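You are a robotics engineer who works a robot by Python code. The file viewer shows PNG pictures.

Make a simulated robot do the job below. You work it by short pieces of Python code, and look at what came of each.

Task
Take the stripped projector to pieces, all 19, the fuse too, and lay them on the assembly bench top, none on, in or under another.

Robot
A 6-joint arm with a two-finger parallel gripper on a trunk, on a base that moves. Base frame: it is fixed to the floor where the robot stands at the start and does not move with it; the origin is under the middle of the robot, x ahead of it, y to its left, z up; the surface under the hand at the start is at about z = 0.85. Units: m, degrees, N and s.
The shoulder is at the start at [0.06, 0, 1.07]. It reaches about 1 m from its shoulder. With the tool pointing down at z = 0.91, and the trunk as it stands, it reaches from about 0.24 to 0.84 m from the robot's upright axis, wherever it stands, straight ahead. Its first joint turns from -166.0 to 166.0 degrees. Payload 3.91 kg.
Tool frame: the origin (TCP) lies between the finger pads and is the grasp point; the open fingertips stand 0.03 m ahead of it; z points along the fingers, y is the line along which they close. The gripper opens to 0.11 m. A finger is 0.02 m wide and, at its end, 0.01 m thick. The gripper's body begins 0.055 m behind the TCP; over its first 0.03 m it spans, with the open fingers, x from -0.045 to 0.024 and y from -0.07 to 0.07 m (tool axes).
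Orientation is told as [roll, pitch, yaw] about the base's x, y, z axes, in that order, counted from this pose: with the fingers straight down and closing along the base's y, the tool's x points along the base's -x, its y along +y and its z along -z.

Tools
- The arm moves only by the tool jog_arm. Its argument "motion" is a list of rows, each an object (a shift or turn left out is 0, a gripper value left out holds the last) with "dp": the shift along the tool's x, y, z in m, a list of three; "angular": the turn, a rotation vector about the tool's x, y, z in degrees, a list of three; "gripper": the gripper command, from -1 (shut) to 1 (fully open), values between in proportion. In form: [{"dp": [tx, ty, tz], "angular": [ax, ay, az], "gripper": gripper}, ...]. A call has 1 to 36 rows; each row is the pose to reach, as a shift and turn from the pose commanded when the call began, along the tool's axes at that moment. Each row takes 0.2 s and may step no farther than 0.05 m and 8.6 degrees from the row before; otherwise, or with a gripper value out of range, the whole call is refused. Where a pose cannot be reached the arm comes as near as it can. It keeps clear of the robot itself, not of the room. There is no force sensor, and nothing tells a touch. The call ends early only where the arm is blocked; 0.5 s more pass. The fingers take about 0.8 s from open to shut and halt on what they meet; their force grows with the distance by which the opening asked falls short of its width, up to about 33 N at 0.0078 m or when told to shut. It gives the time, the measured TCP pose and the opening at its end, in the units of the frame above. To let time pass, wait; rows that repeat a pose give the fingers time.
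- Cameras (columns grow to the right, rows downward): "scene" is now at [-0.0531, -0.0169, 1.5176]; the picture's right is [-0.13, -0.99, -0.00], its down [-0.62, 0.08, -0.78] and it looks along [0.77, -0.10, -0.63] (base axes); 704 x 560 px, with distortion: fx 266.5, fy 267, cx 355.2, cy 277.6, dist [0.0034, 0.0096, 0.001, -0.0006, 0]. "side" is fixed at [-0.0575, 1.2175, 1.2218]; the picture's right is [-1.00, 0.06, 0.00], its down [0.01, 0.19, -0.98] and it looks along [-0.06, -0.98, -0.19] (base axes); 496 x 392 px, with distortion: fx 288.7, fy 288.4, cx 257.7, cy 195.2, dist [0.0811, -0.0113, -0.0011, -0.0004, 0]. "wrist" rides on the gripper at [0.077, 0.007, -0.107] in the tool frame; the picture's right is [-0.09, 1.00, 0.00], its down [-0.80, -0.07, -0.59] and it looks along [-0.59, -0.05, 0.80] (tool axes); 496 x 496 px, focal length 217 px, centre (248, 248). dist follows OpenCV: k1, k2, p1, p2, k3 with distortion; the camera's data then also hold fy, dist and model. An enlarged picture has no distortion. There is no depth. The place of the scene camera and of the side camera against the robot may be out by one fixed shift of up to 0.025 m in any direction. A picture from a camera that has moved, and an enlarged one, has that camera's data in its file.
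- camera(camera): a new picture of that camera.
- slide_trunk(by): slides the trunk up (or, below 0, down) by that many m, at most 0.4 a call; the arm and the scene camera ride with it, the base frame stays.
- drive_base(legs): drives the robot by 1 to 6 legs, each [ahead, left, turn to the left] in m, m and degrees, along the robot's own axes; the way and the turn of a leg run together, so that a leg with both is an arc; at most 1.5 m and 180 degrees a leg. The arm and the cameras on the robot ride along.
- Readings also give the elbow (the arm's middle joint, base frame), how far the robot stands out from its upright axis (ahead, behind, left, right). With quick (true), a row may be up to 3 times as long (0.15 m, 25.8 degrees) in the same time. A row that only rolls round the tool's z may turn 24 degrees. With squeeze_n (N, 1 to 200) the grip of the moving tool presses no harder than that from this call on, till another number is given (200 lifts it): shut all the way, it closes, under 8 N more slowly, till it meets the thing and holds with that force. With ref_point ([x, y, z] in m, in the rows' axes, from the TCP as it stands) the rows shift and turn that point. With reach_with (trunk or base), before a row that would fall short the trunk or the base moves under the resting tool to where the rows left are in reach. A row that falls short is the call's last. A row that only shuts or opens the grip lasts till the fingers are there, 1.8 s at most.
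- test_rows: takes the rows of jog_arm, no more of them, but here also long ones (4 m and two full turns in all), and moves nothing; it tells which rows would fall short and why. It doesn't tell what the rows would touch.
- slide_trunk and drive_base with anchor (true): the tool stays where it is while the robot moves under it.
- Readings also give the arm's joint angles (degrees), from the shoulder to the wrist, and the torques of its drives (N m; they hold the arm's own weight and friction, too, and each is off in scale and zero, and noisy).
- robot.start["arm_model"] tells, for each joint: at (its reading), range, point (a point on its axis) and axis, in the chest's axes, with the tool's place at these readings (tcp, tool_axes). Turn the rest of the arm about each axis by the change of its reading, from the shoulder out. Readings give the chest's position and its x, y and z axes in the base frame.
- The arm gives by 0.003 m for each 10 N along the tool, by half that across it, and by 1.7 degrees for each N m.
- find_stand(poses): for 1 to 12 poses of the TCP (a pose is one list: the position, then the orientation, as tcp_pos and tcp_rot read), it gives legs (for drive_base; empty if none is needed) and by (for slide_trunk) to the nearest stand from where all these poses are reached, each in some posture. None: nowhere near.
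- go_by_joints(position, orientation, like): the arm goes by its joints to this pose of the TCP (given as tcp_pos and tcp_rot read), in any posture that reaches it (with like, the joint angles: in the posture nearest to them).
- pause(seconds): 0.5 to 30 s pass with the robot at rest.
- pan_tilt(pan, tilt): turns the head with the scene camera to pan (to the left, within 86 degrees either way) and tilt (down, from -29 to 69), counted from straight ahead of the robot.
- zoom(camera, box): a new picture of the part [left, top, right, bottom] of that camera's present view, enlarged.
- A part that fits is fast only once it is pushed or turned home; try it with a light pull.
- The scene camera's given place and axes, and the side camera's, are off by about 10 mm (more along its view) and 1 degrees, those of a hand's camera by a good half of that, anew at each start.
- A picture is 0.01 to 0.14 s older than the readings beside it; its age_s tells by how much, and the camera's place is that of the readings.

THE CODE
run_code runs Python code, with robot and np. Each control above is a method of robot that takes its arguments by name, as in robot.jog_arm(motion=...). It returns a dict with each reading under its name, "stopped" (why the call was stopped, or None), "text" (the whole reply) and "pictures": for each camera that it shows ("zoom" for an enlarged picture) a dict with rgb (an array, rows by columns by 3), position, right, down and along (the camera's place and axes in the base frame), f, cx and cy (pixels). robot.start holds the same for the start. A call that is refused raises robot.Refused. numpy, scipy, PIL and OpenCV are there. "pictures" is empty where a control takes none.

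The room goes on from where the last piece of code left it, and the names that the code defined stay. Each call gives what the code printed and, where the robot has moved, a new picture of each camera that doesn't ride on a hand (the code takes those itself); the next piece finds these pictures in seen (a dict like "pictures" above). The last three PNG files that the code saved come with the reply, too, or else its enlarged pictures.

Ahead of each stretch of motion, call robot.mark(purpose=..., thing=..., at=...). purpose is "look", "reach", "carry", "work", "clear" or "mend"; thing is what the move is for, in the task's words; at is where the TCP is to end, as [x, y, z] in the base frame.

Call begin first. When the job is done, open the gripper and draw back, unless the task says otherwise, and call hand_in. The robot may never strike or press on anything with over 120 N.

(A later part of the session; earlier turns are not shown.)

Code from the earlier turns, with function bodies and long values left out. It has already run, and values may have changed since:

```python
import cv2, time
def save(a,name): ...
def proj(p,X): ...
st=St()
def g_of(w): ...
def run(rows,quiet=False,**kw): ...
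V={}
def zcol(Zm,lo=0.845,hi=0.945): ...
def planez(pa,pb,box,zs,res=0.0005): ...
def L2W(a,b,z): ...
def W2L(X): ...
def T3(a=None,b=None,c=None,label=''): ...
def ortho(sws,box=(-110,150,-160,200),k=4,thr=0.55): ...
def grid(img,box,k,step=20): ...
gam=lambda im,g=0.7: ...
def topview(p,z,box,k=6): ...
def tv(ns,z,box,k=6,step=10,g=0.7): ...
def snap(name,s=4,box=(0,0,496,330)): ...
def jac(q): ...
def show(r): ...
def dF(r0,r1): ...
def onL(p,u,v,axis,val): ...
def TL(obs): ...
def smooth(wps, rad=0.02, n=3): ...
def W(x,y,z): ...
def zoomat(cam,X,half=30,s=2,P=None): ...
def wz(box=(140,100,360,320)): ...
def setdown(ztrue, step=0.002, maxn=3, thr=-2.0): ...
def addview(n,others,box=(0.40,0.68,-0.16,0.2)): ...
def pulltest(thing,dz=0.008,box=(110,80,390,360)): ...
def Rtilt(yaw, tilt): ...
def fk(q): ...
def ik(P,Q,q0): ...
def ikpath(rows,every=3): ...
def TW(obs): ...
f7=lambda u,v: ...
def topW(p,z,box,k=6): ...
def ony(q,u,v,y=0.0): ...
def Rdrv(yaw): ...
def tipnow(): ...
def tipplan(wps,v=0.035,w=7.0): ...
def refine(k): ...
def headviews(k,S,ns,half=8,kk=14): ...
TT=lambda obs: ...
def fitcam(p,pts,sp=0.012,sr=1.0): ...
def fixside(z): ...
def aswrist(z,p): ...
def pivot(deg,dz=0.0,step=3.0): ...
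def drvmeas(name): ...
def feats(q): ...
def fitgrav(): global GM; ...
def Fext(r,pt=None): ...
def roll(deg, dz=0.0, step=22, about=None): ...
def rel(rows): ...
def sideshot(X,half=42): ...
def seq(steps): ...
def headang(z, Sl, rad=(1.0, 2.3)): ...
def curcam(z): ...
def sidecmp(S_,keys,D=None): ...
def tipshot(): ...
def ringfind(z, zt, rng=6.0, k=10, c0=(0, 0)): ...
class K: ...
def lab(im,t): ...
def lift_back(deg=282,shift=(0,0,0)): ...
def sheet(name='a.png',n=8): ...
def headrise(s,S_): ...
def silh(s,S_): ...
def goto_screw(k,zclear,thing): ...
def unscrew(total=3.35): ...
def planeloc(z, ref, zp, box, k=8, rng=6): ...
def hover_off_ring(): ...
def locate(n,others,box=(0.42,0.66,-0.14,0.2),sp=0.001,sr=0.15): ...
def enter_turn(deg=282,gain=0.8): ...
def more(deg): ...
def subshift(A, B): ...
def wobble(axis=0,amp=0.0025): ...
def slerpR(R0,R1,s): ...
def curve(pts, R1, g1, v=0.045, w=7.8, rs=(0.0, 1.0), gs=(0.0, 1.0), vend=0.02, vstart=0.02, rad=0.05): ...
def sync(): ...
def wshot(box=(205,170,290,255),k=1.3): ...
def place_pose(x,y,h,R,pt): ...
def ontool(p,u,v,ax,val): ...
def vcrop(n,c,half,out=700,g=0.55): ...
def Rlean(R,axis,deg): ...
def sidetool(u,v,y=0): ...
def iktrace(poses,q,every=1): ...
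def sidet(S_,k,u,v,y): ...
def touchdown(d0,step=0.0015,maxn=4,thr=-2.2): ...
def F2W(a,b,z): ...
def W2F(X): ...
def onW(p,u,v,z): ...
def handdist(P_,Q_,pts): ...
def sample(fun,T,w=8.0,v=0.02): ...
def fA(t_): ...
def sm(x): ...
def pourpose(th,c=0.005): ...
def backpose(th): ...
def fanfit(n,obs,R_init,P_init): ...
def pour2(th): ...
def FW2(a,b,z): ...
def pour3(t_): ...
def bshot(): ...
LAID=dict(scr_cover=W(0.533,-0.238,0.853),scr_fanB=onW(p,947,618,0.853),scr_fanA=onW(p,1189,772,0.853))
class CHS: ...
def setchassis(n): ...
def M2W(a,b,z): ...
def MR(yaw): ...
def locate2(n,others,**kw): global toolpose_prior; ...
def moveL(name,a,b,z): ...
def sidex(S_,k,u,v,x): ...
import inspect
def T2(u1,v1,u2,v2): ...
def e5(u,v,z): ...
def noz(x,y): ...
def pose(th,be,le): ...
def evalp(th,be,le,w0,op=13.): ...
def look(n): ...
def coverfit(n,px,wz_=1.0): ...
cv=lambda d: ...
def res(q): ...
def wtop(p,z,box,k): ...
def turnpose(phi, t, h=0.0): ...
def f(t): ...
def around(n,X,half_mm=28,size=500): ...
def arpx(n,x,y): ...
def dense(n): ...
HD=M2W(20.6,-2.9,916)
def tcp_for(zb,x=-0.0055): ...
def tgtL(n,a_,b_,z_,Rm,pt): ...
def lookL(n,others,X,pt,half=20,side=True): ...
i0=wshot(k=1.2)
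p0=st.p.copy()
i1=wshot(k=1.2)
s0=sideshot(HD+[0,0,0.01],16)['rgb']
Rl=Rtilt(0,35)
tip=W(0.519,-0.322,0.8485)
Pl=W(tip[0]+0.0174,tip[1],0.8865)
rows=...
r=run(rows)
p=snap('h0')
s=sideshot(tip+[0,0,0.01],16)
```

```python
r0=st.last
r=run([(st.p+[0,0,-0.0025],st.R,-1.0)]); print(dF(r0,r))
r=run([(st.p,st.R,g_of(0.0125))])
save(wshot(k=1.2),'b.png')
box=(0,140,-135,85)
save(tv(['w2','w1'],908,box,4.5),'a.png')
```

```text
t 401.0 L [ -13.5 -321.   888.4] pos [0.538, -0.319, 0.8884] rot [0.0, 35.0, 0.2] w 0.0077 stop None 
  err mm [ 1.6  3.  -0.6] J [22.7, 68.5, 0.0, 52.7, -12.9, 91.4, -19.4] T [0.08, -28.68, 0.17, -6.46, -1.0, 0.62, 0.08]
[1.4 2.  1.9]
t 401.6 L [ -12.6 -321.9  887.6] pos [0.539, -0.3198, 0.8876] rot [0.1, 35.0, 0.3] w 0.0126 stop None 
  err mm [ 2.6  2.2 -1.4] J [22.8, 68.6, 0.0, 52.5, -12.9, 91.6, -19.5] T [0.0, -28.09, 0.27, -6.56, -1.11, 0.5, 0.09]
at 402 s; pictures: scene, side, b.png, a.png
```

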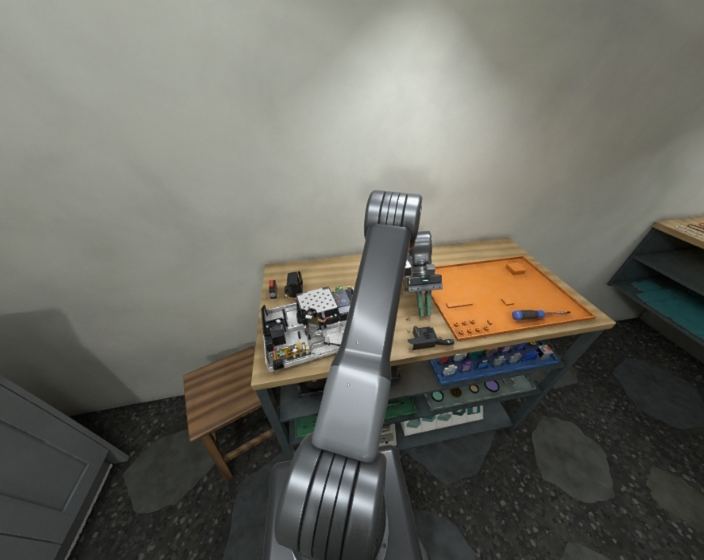

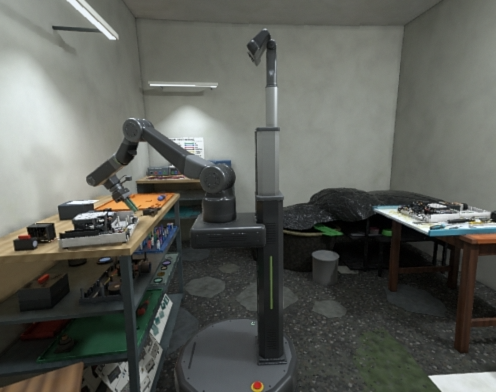

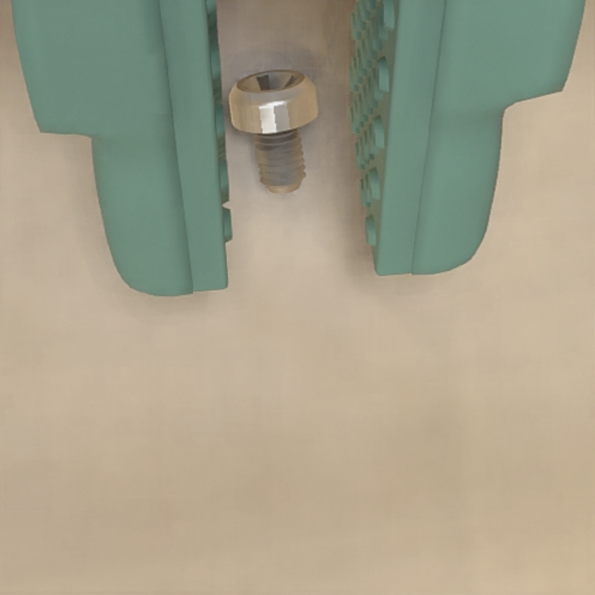

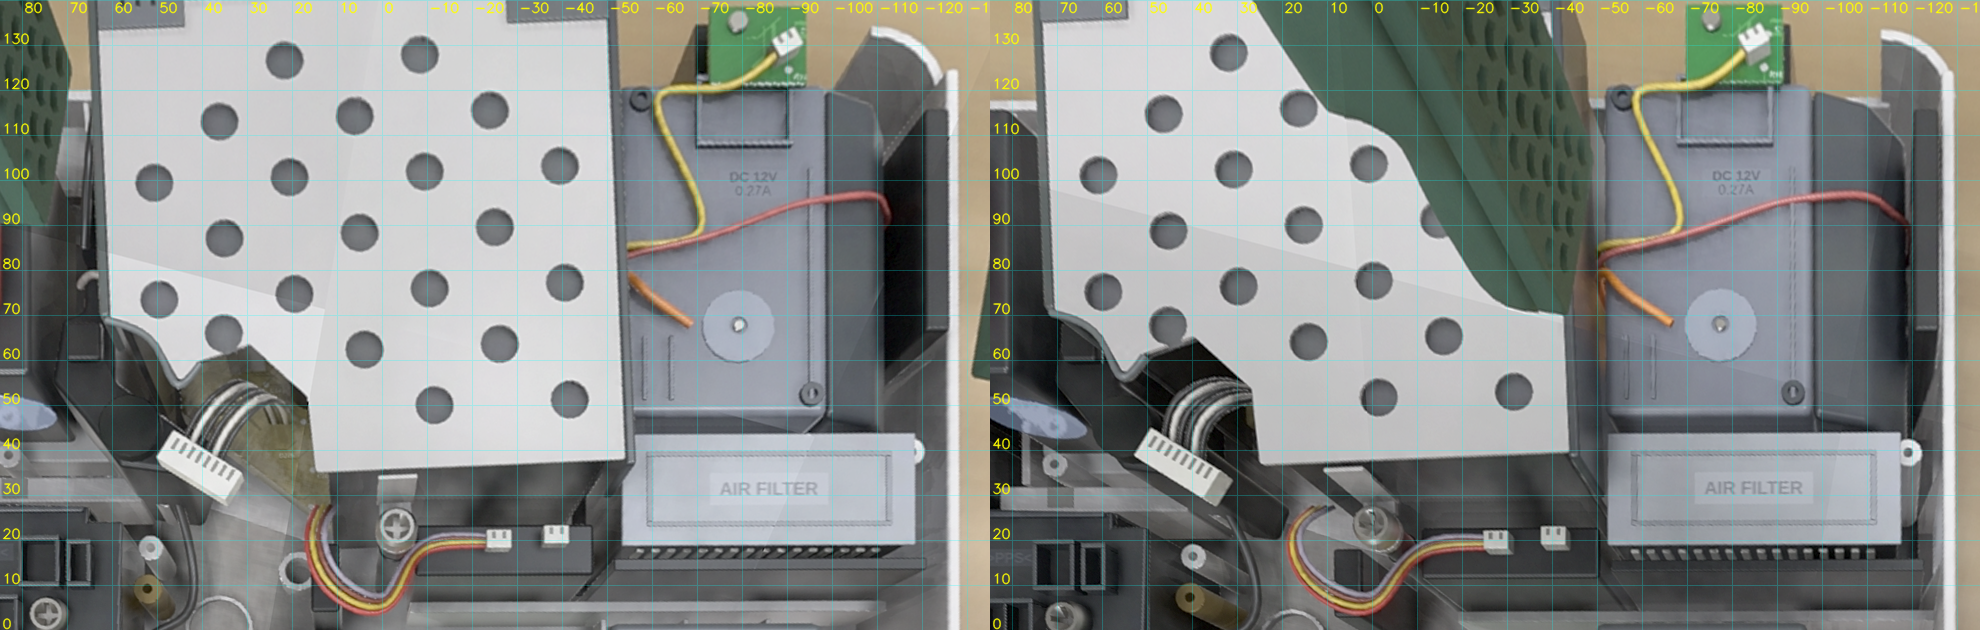

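```python
LAID['scr_psu']=W(0.524,-0.319,0.853)
box=(0,150,-70,95)
save(np.vstack([tv(['w2','t4'],926,box,5),tv(['t6','t5'],926,box,5)]),'a.png')
```

```text
at 402 s; pictures: a.png
```

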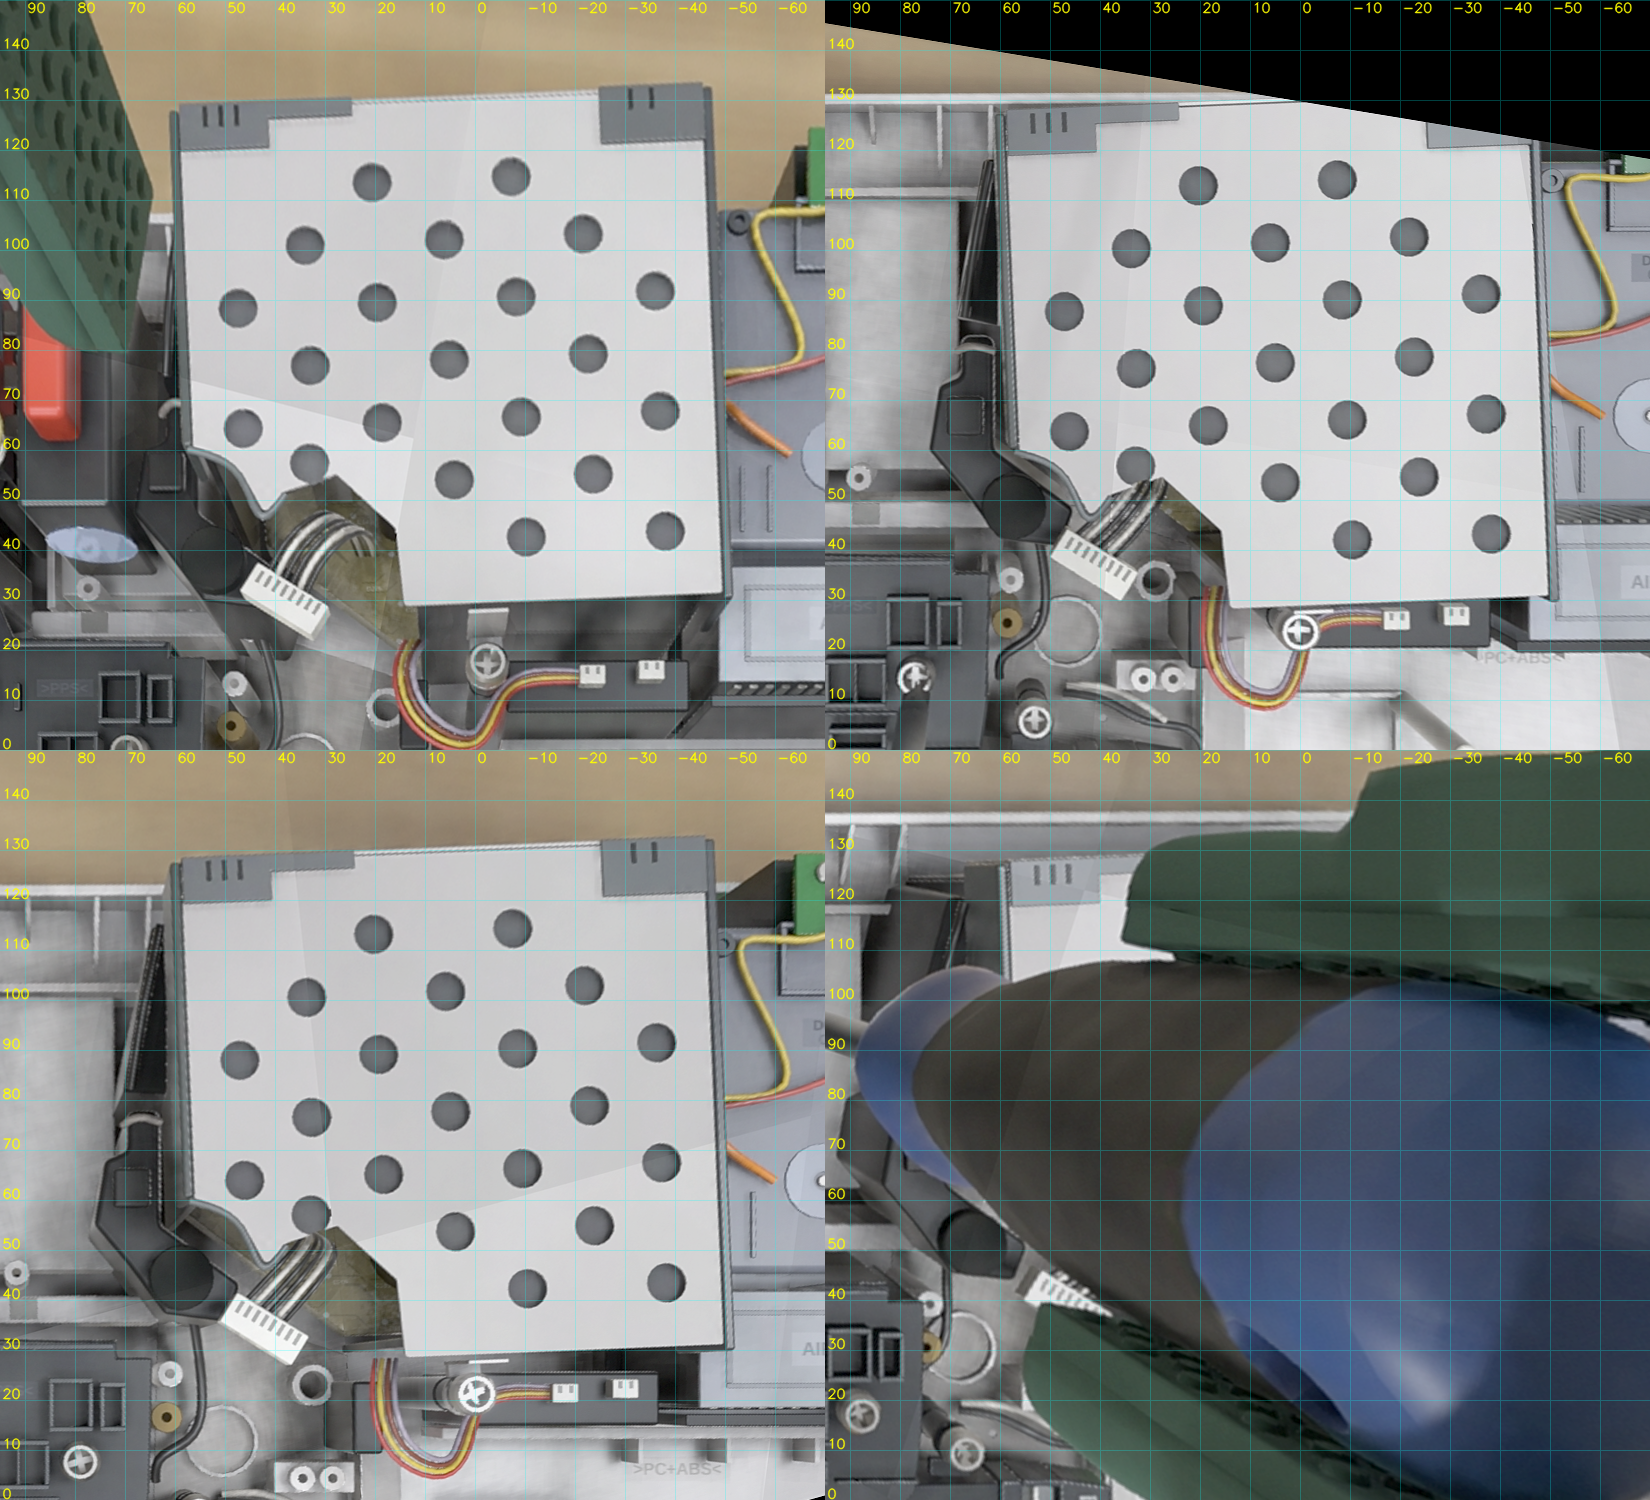

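```python
robot.mark(purpose='reach',thing='power supply',at=[float(x) for x in M2W(80.9,-25,941)])
Rg=MR(92.1); tg=M2W(80.9,-25,966)+[-0.001,-0.001,0.001]
rows=curve([st.p+[0.004,0,0.04],W(0.565,-0.20,0.99),tg+[0,-0.02,0.02],tg],Rg,1.0,rs=(0.1,0.9),gs=(0.15,0.7),v=0.04,vstart=0.012,vend=0.008,rad=0.04)
print(len(rows)); ikpath(rows,4)
r=run(rows,squeeze_n=200)
p=snap('i0',box=(0,0,496,400)); locate2('i0',['w1','w2','g0','b2','t4'])
save(gam(cv2.resize(p['rgb'],None,fx=0.75,fy=0.75,interpolation=cv2.INTER_AREA)),'b.png'); save(sideshot(tg-[0,0,0.03],35)['rgb'],'a.png')
```

```text
18
0 [ 0.538 -0.322  0.908] [ 23.  67.   0.  52. -13.  93. -20.]
4 [ 0.553 -0.258  0.961] [ 16.  57.   0.  62. -13.  86. -38.]
8 [ 0.566 -0.182  0.988] [  9.  48.   0.  72. -11.  76. -59.]
12 [ 0.574 -0.099  0.988] [  2.  43.   0.  79.  -6.  64. -81.]
16 [ 0.58  -0.016  0.976] [ -5.  41.   0.  83.   0.  56. -98.]
17 [ 0.58  -0.007  0.967] [ -6.  42.   0.  83.   0.  54. -97.]
t 406.2 L [ 80.6 -18.6 963.7] pos [0.5825, -0.0055, 0.9637] rot [0.0, -0.2, 103.0] w 0.1094 stop None 
  err mm [ 2.3  2.  -3.3] J [-6.5, 42.5, 0.0, 83.2, 0.2, 54.3, -96.7] T [1.68, -20.91, 0.16, -6.3, -0.82, -0.07, 0.06]
i0 [81, 74, 55, 48, 52] shift [-0.4 -0.3 -0.2] [-0.02  0.06 -0.06] tool L [ 81.  -24.7 963.6] [  0.05  -0.24 101.31] cmd L [ 78.  -20.2 967. ]
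at 406 s; pictures: scene, side, b.png, a.png
```

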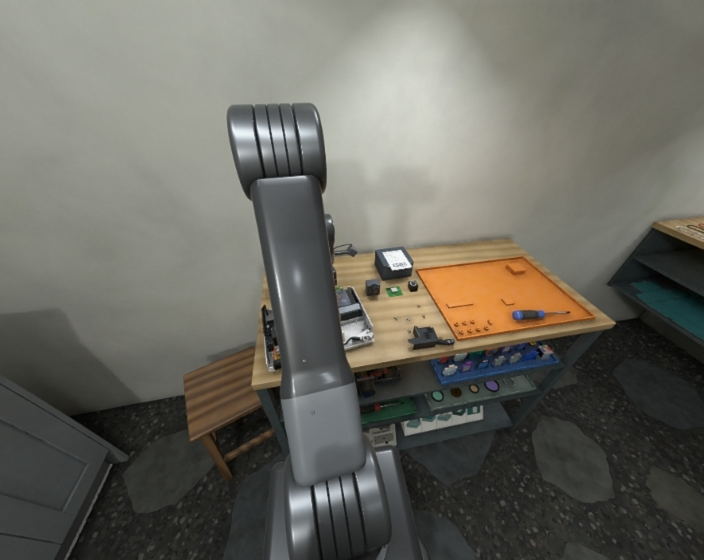

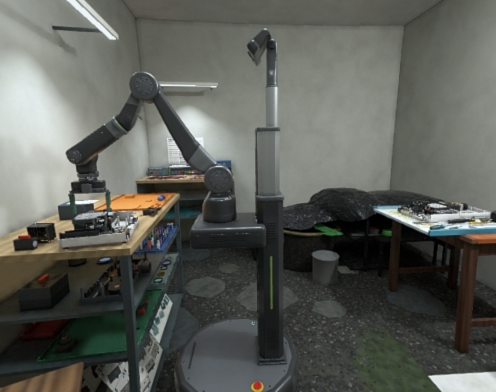

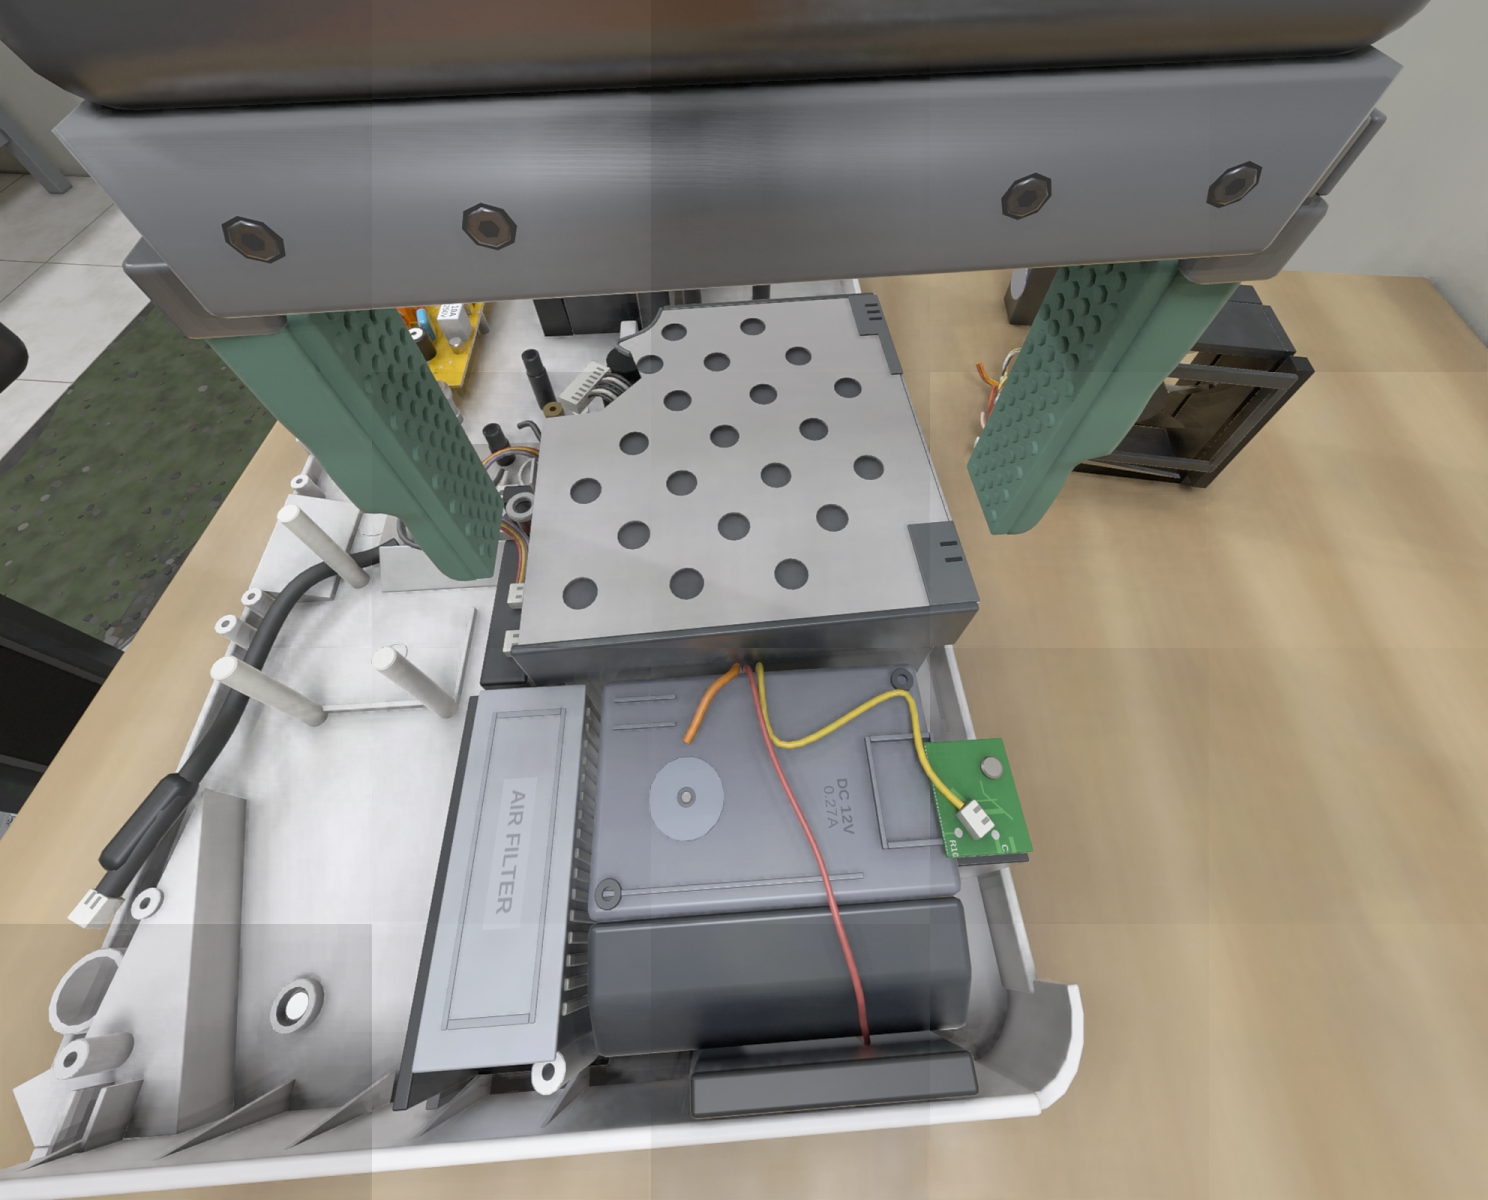

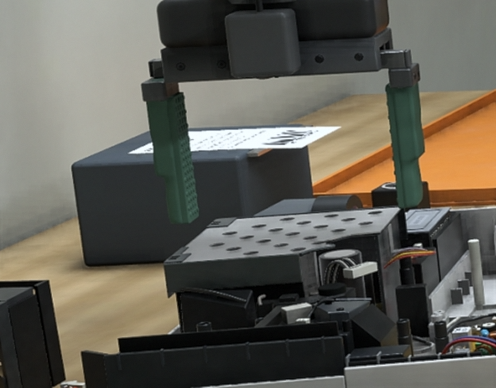

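```python
p=V['i0']
for q in [(544,420),(522,642),(903,375),(947,521),(977,601)]: print(np.round(W2L(onW(p,q[0]/0.75,q[1]/0.75,L2W(0,0,926)[2])),1))
r0=st.last; pz=st.p.copy()
d=moveL('i0',80.9,-25,951)-st.p; print(d)
r=run([(pz+d*0.45,st.R,1.0),(pz+d*0.8,st.R,1.0),(pz+d,st.R,1.0)]); print(dF(r0,r),Fext(r))
save(gam(wz((60,110,440,350))['rgb']),'b.png'); save(sideshot(tg-[0,0,0.03],35)['rgb'],'a.png')
```

```text
[ 28.7  14.4 926. ]
[ 31.8 -48.1 926. ]
[129.8  25.3 926. ]
[130.6 -23.5 926. ]
[132.3 -44.4 926. ]
[-0.0001 -0.0004 -0.0126]
t 407.2 L [ 80.9 -17.8 951.6] pos [0.5827, -0.0046, 0.9516] rot [0.0, -0.2, 103.0] w 0.1094 stop None 
  err mm [ 2.5  3.2 -2.8] J [-6.5, 43.6, 0.0, 83.6, 0.2, 52.8, -96.6] T [0.62, -20.81, -0.13, -5.42, -0.87, -0.22, 0.11]
[ 0.2  0.2 -1.2] (array([ 0.3, -0.7, -1.6]), 0.04)
at 407 s; pictures: scene, side, b.png, a.png
```

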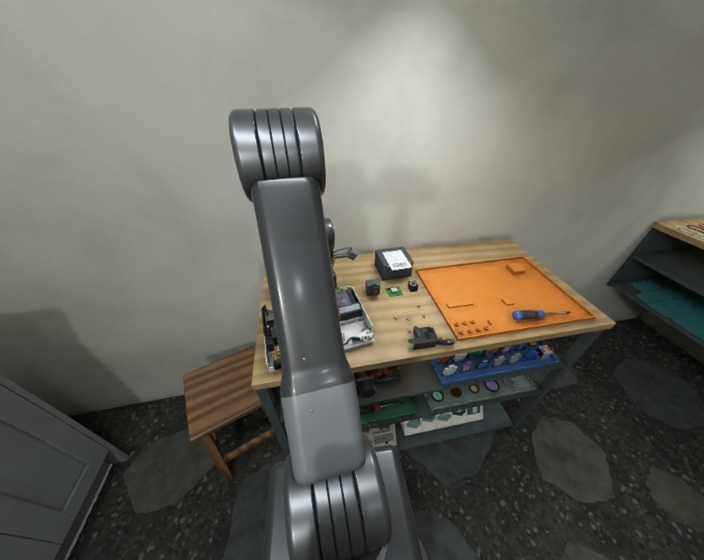

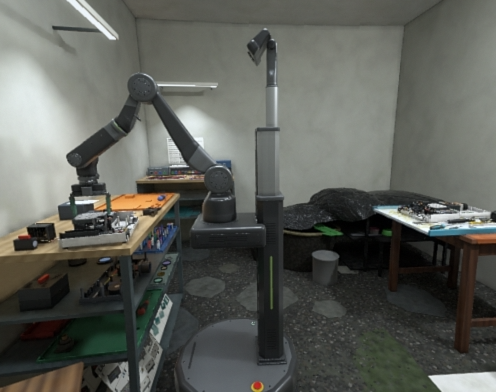

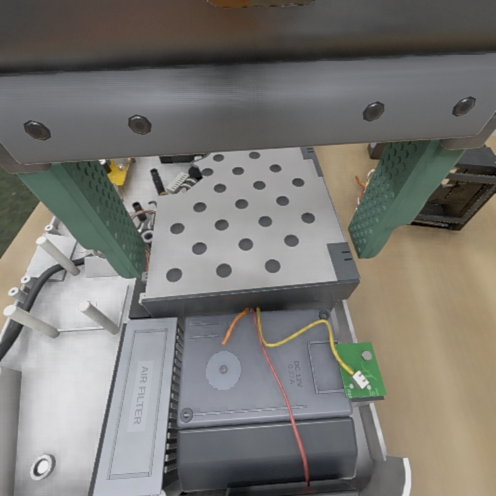

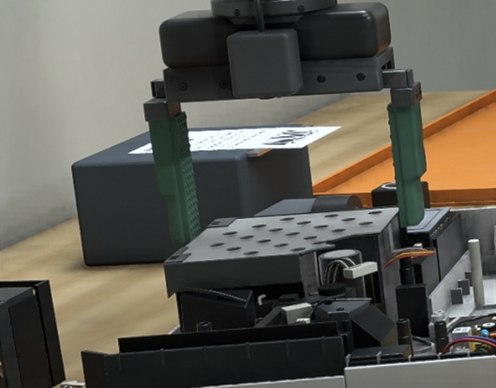

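```python
r0=st.last; pz=st.p.copy()
r=run([(pz+[0,-0.0005,-0.005],st.R,1.0),(pz+[0,-0.0008,-0.009],st.R,1.0)]); F=dF(r0,r); print(F,Fext(r))
if abs(F[2])<4:
    r=run([(st.p,st.R,-1.0)],squeeze_n=200); print(dF(r0,r),Fext(r))
    rg=st.last
    F=pulltest('power supply',0.005,(60,110,440,350)); print(Fext(st.last))
save(sideshot(tg-[0,0,0.05],45)['rgb'],'b.png')
```

```text
t 407.8 L [ 78.9 -18.8 941.7] pos [0.5809, -0.0059, 0.9417] rot [0.0, -0.2, 103.0] w 0.1094 stop None 
  err mm [ 0.7  2.7 -3.7] J [-6.4, 44.4, 0.0, 83.9, 0.3, 51.6, -96.7] T [0.96, -22.17, 0.85, -5.34, -0.82, -0.07, 0.09]
[-1.   0.3  2.2] (array([-0.5, -0.6,  0.3]), 0.02)
t 409.1 L [ 79.2 -19.4 944.3] pos [0.5813, -0.0065, 0.9443] rot [0.0, -0.2, 103.0] w 0.1006 stop None 
  err mm [ 1.1  2.1 -1.1] J [-6.5, 44.4, 0.0, 83.9, 0.3, 51.7, -96.7] T [-0.1, -20.95, 0.23, -5.43, -0.45, -0.04, 0.2]
[-1.   2.2  0.6] (array([-0.7,  1.3, -1. ]), 0.13)
t 410.0 L [ 80.4 -19.3 947.8] pos [0.5825, -0.0062, 0.9478] rot [0.1, -0.2, 103.0] w 0.1006 stop None 
  err mm [ 2.3  2.4 -2.6] J [-6.4, 44.0, 0.0, 83.7, 0.2, 52.3, -96.7] T [0.95, -21.41, -0.07, -6.46, -0.95, 0.02, 0.16]
pull F [ 0.4 -2.3  2. ]
(array([-0.6, -0.9,  1.2]), 0.09)
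at 410 s; pictures: scene, side, a.png, b.png
```

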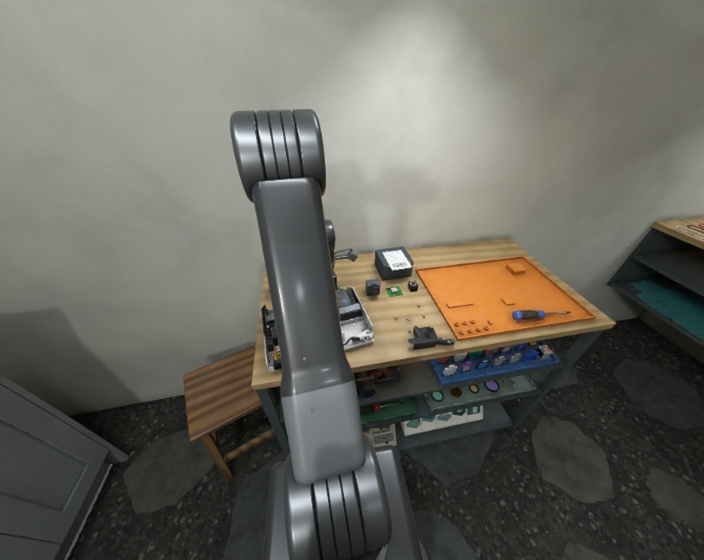

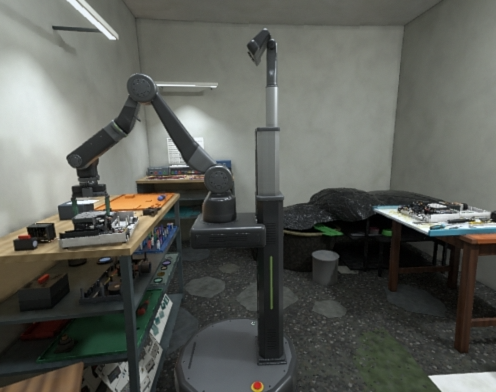

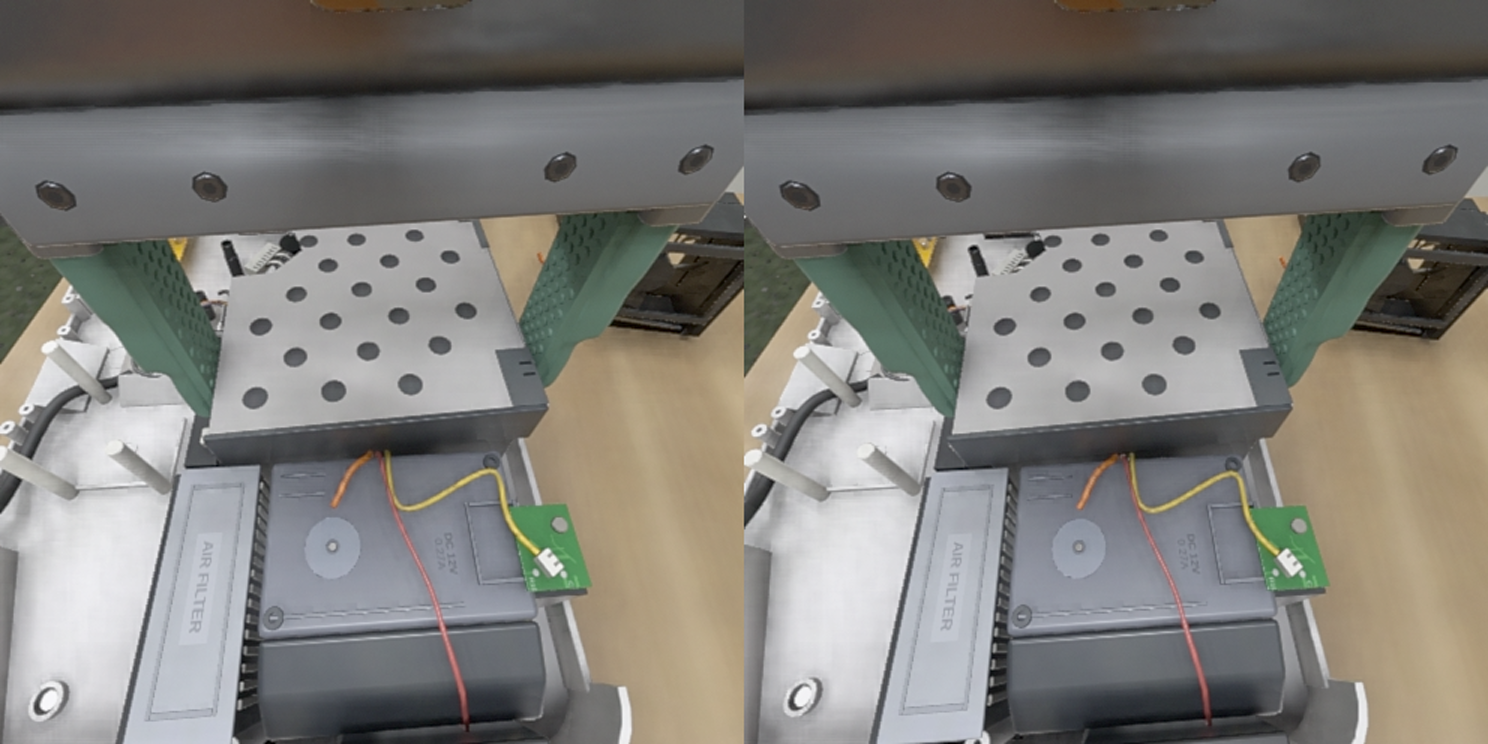

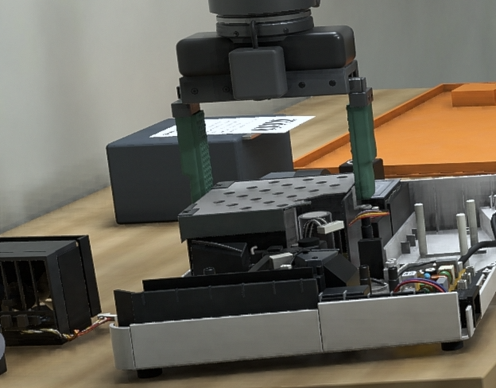

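```python
robot.mark(purpose='carry',thing='power supply',at=[0.75,-0.02,0.93])
r0=st.last; pz=st.p.copy()
r=run([(pz+[0,0,z],st.R,-1.0) for z in(0.004,0.009,0.014,0.018)]); print(dF(r0,r),Fext(r))
save(gam(wz((60,110,440,350))['rgb']),'b.png'); save(sideshot(tg-[0,0,0.05],40)['rgb'],'a.png')
```

```text
t 411.2 L [ 77.9 -19.7 967.4] pos [0.58, -0.007, 0.9674] rot [0.1, -0.2, 103.0] w 0.1006 stop None 
  err mm [-0.2  1.6 -1. ] J [-6.4, 42.1, 0.0, 83.3, 0.2, 54.6, -96.7] T [0.31, -21.56, 0.48, -6.86, -0.86, 0.0, 0.07]
[0.1 0.9 0.6] (array([-0.6,  0.1,  2. ]), 0.0)
at 411 s; pictures: scene, side, b.png, a.png
```

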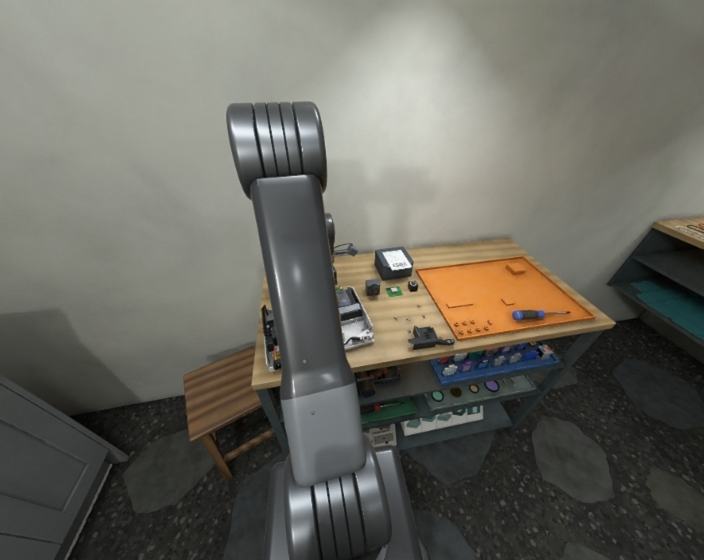

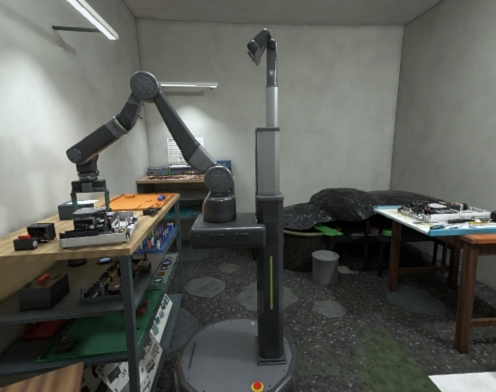

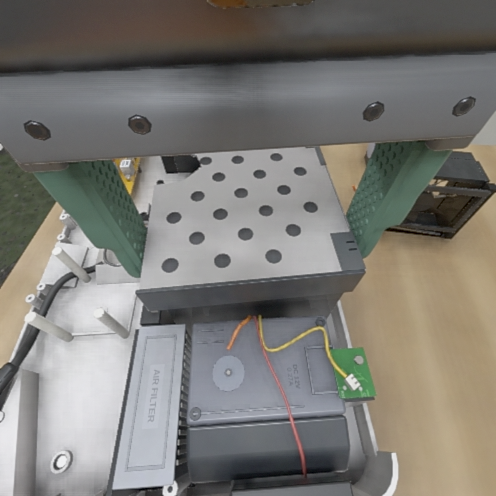

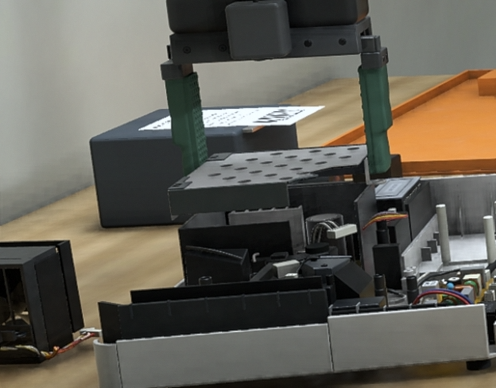

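```python
robot.mark(purpose='carry',thing='power supply shield',at=[0.76,-0.02,0.90])
s0=sideshot(M2W(80,10,925),26)['rgb']
r0=st.last; pz=st.p.copy()
r=run([(pz+[0,0,z],st.R,-1.0) for z in(0.006,0.014,0.022,0.028)]); print(dF(r0,r),Fext(r))
p=snap('i1',box=(0,0,496,400))
save(gam(cv2.resize(p['rgb'],None,fx=0.6,fy=0.6,interpolation=cv2.INTER_AREA)),'b.png'); S1=sideshot(M2W(80,10,935),30); save(cv2.resize(gam(np.hstack([s0,S1['rgb']]),0.55),None,fx=1.7,fy=1.7,interpolation=cv2.INTER_CUBIC),'a.png')
```

```text
t 412.2 L [ 78.3 -19.6 995.5] pos [0.5804, -0.0068, 0.9955] rot [0.1, -0.2, 103.0] w 0.1006 stop None 
  err mm [ 0.2  1.8 -0.9] J [-6.3, 39.6, 0.0, 81.9, 0.2, 58.5, -96.8] T [0.66, -20.08, 0.54, -7.49, -0.87, 0.01, 0.15]
[ 0.6 -0.4 -1.3] (array([-0.5, -0.3,  0.9]), 0.08)
at 412 s; pictures: scene, side, b.png, a.png
```

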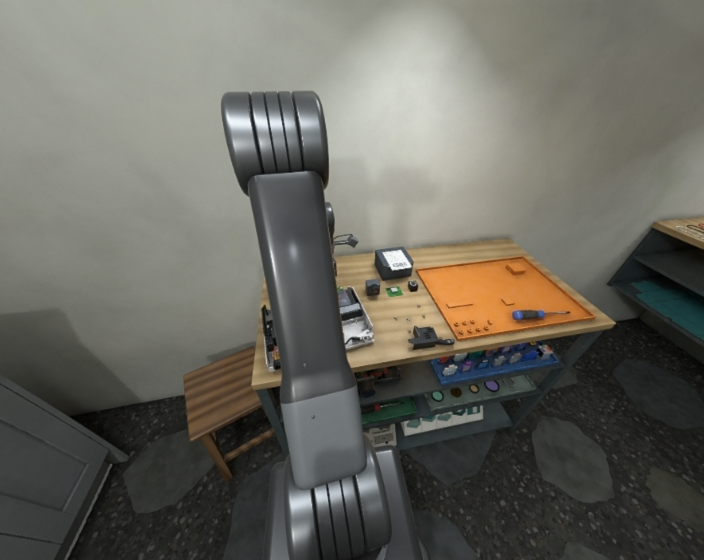

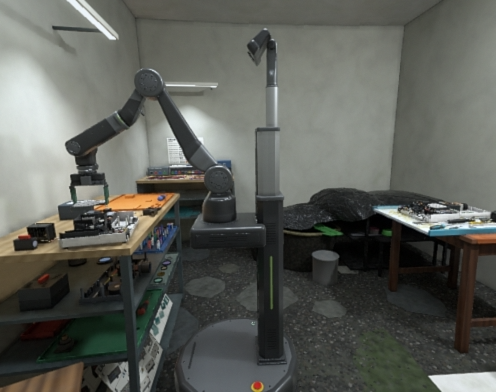

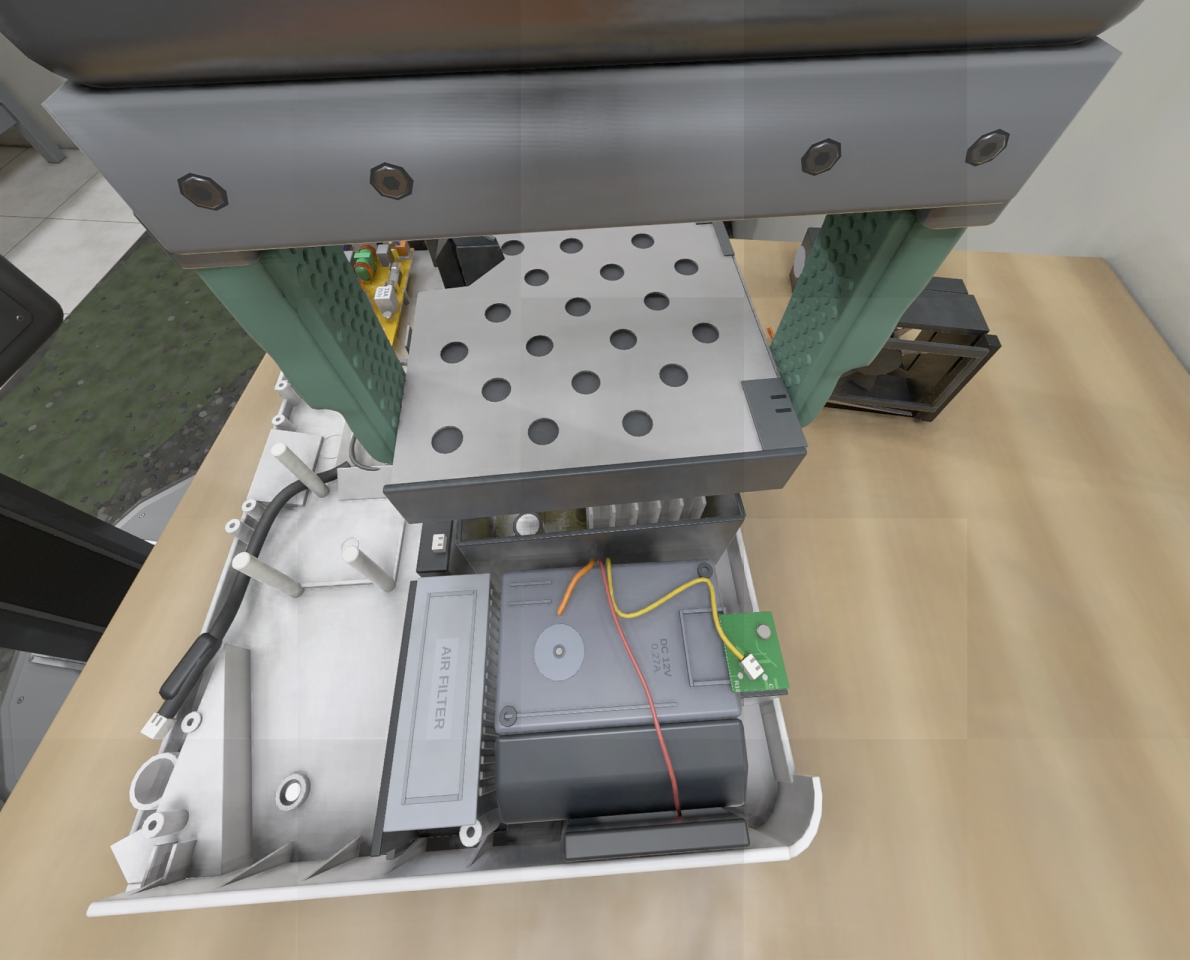

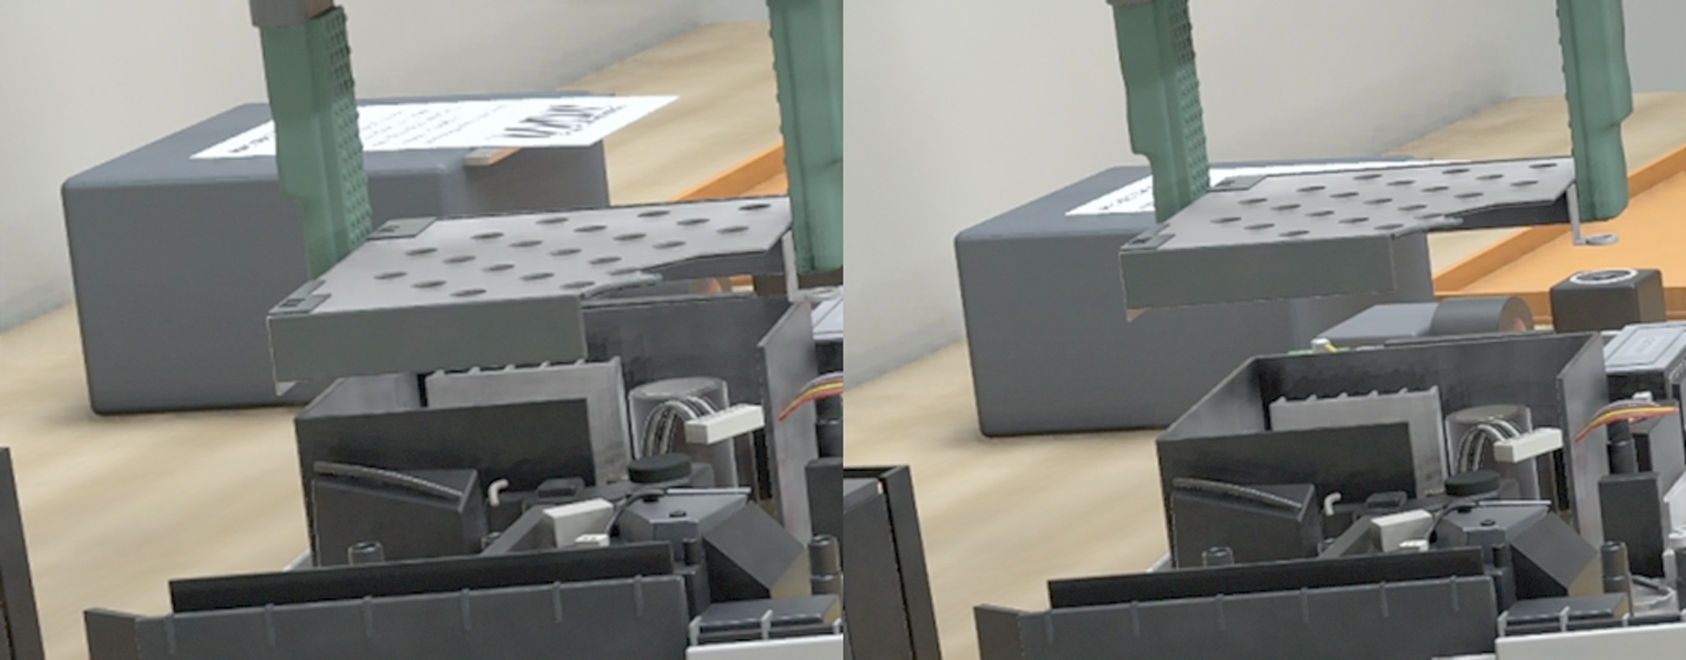

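```python
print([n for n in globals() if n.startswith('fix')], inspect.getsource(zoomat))
sc=zoomat('scene',W(0.74,-0.2,0.86),55,2)
save(gam(sc['rgb']),'a.png')
pw=snap('i2',box=(0,0,496,496),s=2)
def wtop2(p,z,box,k,step=20):
    x0,x1,y0,y1=box; xs=np.arange(x1,x0,-1/k); ys=np.arange(y1,y0,-1/k); XX,YY=np.meshgrid(xs,ys,indexing='ij')
    uv=np.array(proj(p,np.stack([XX.ravel(),YY.ravel(),np.full(XX.size,z)],1)/1000)).astype(np.float32)
    im=gam(cv2.remap(p['rgb'],uv[:,0].reshape(XX.shape),uv[:,1].reshape(XX.shape),cv2.INTER_CUBIC)).copy()
    for x in range(int(np.ceil(x0/step)*step),int(x1),step):
        v=int((x1-x)*k); cv2.putText(im,str(x),(0,v+4),0,0.35,(255,0,0),1)
        for y in range(int(np.ceil(y0/step)*step),int(y1),step): cv2.circle(im,(int((y1-y)*k),v),1,(0,0,255),-1)
    for y in range(int(np.ceil(y0/step)*step),int(y1),step*2): cv2.putText(im,str(y),(int((y1-y)*k)-14,10),0,0.35,(255,0,0),1)
    return im
save(wtop2(pw,849,(380,940,-400,260),2),'b.png')
```

```text
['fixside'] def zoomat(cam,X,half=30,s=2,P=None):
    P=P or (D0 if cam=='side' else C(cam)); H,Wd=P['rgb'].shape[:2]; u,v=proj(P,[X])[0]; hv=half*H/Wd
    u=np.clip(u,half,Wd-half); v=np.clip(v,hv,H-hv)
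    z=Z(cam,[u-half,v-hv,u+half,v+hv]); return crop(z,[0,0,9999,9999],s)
at 412 s; pictures: a.png, b.png
```

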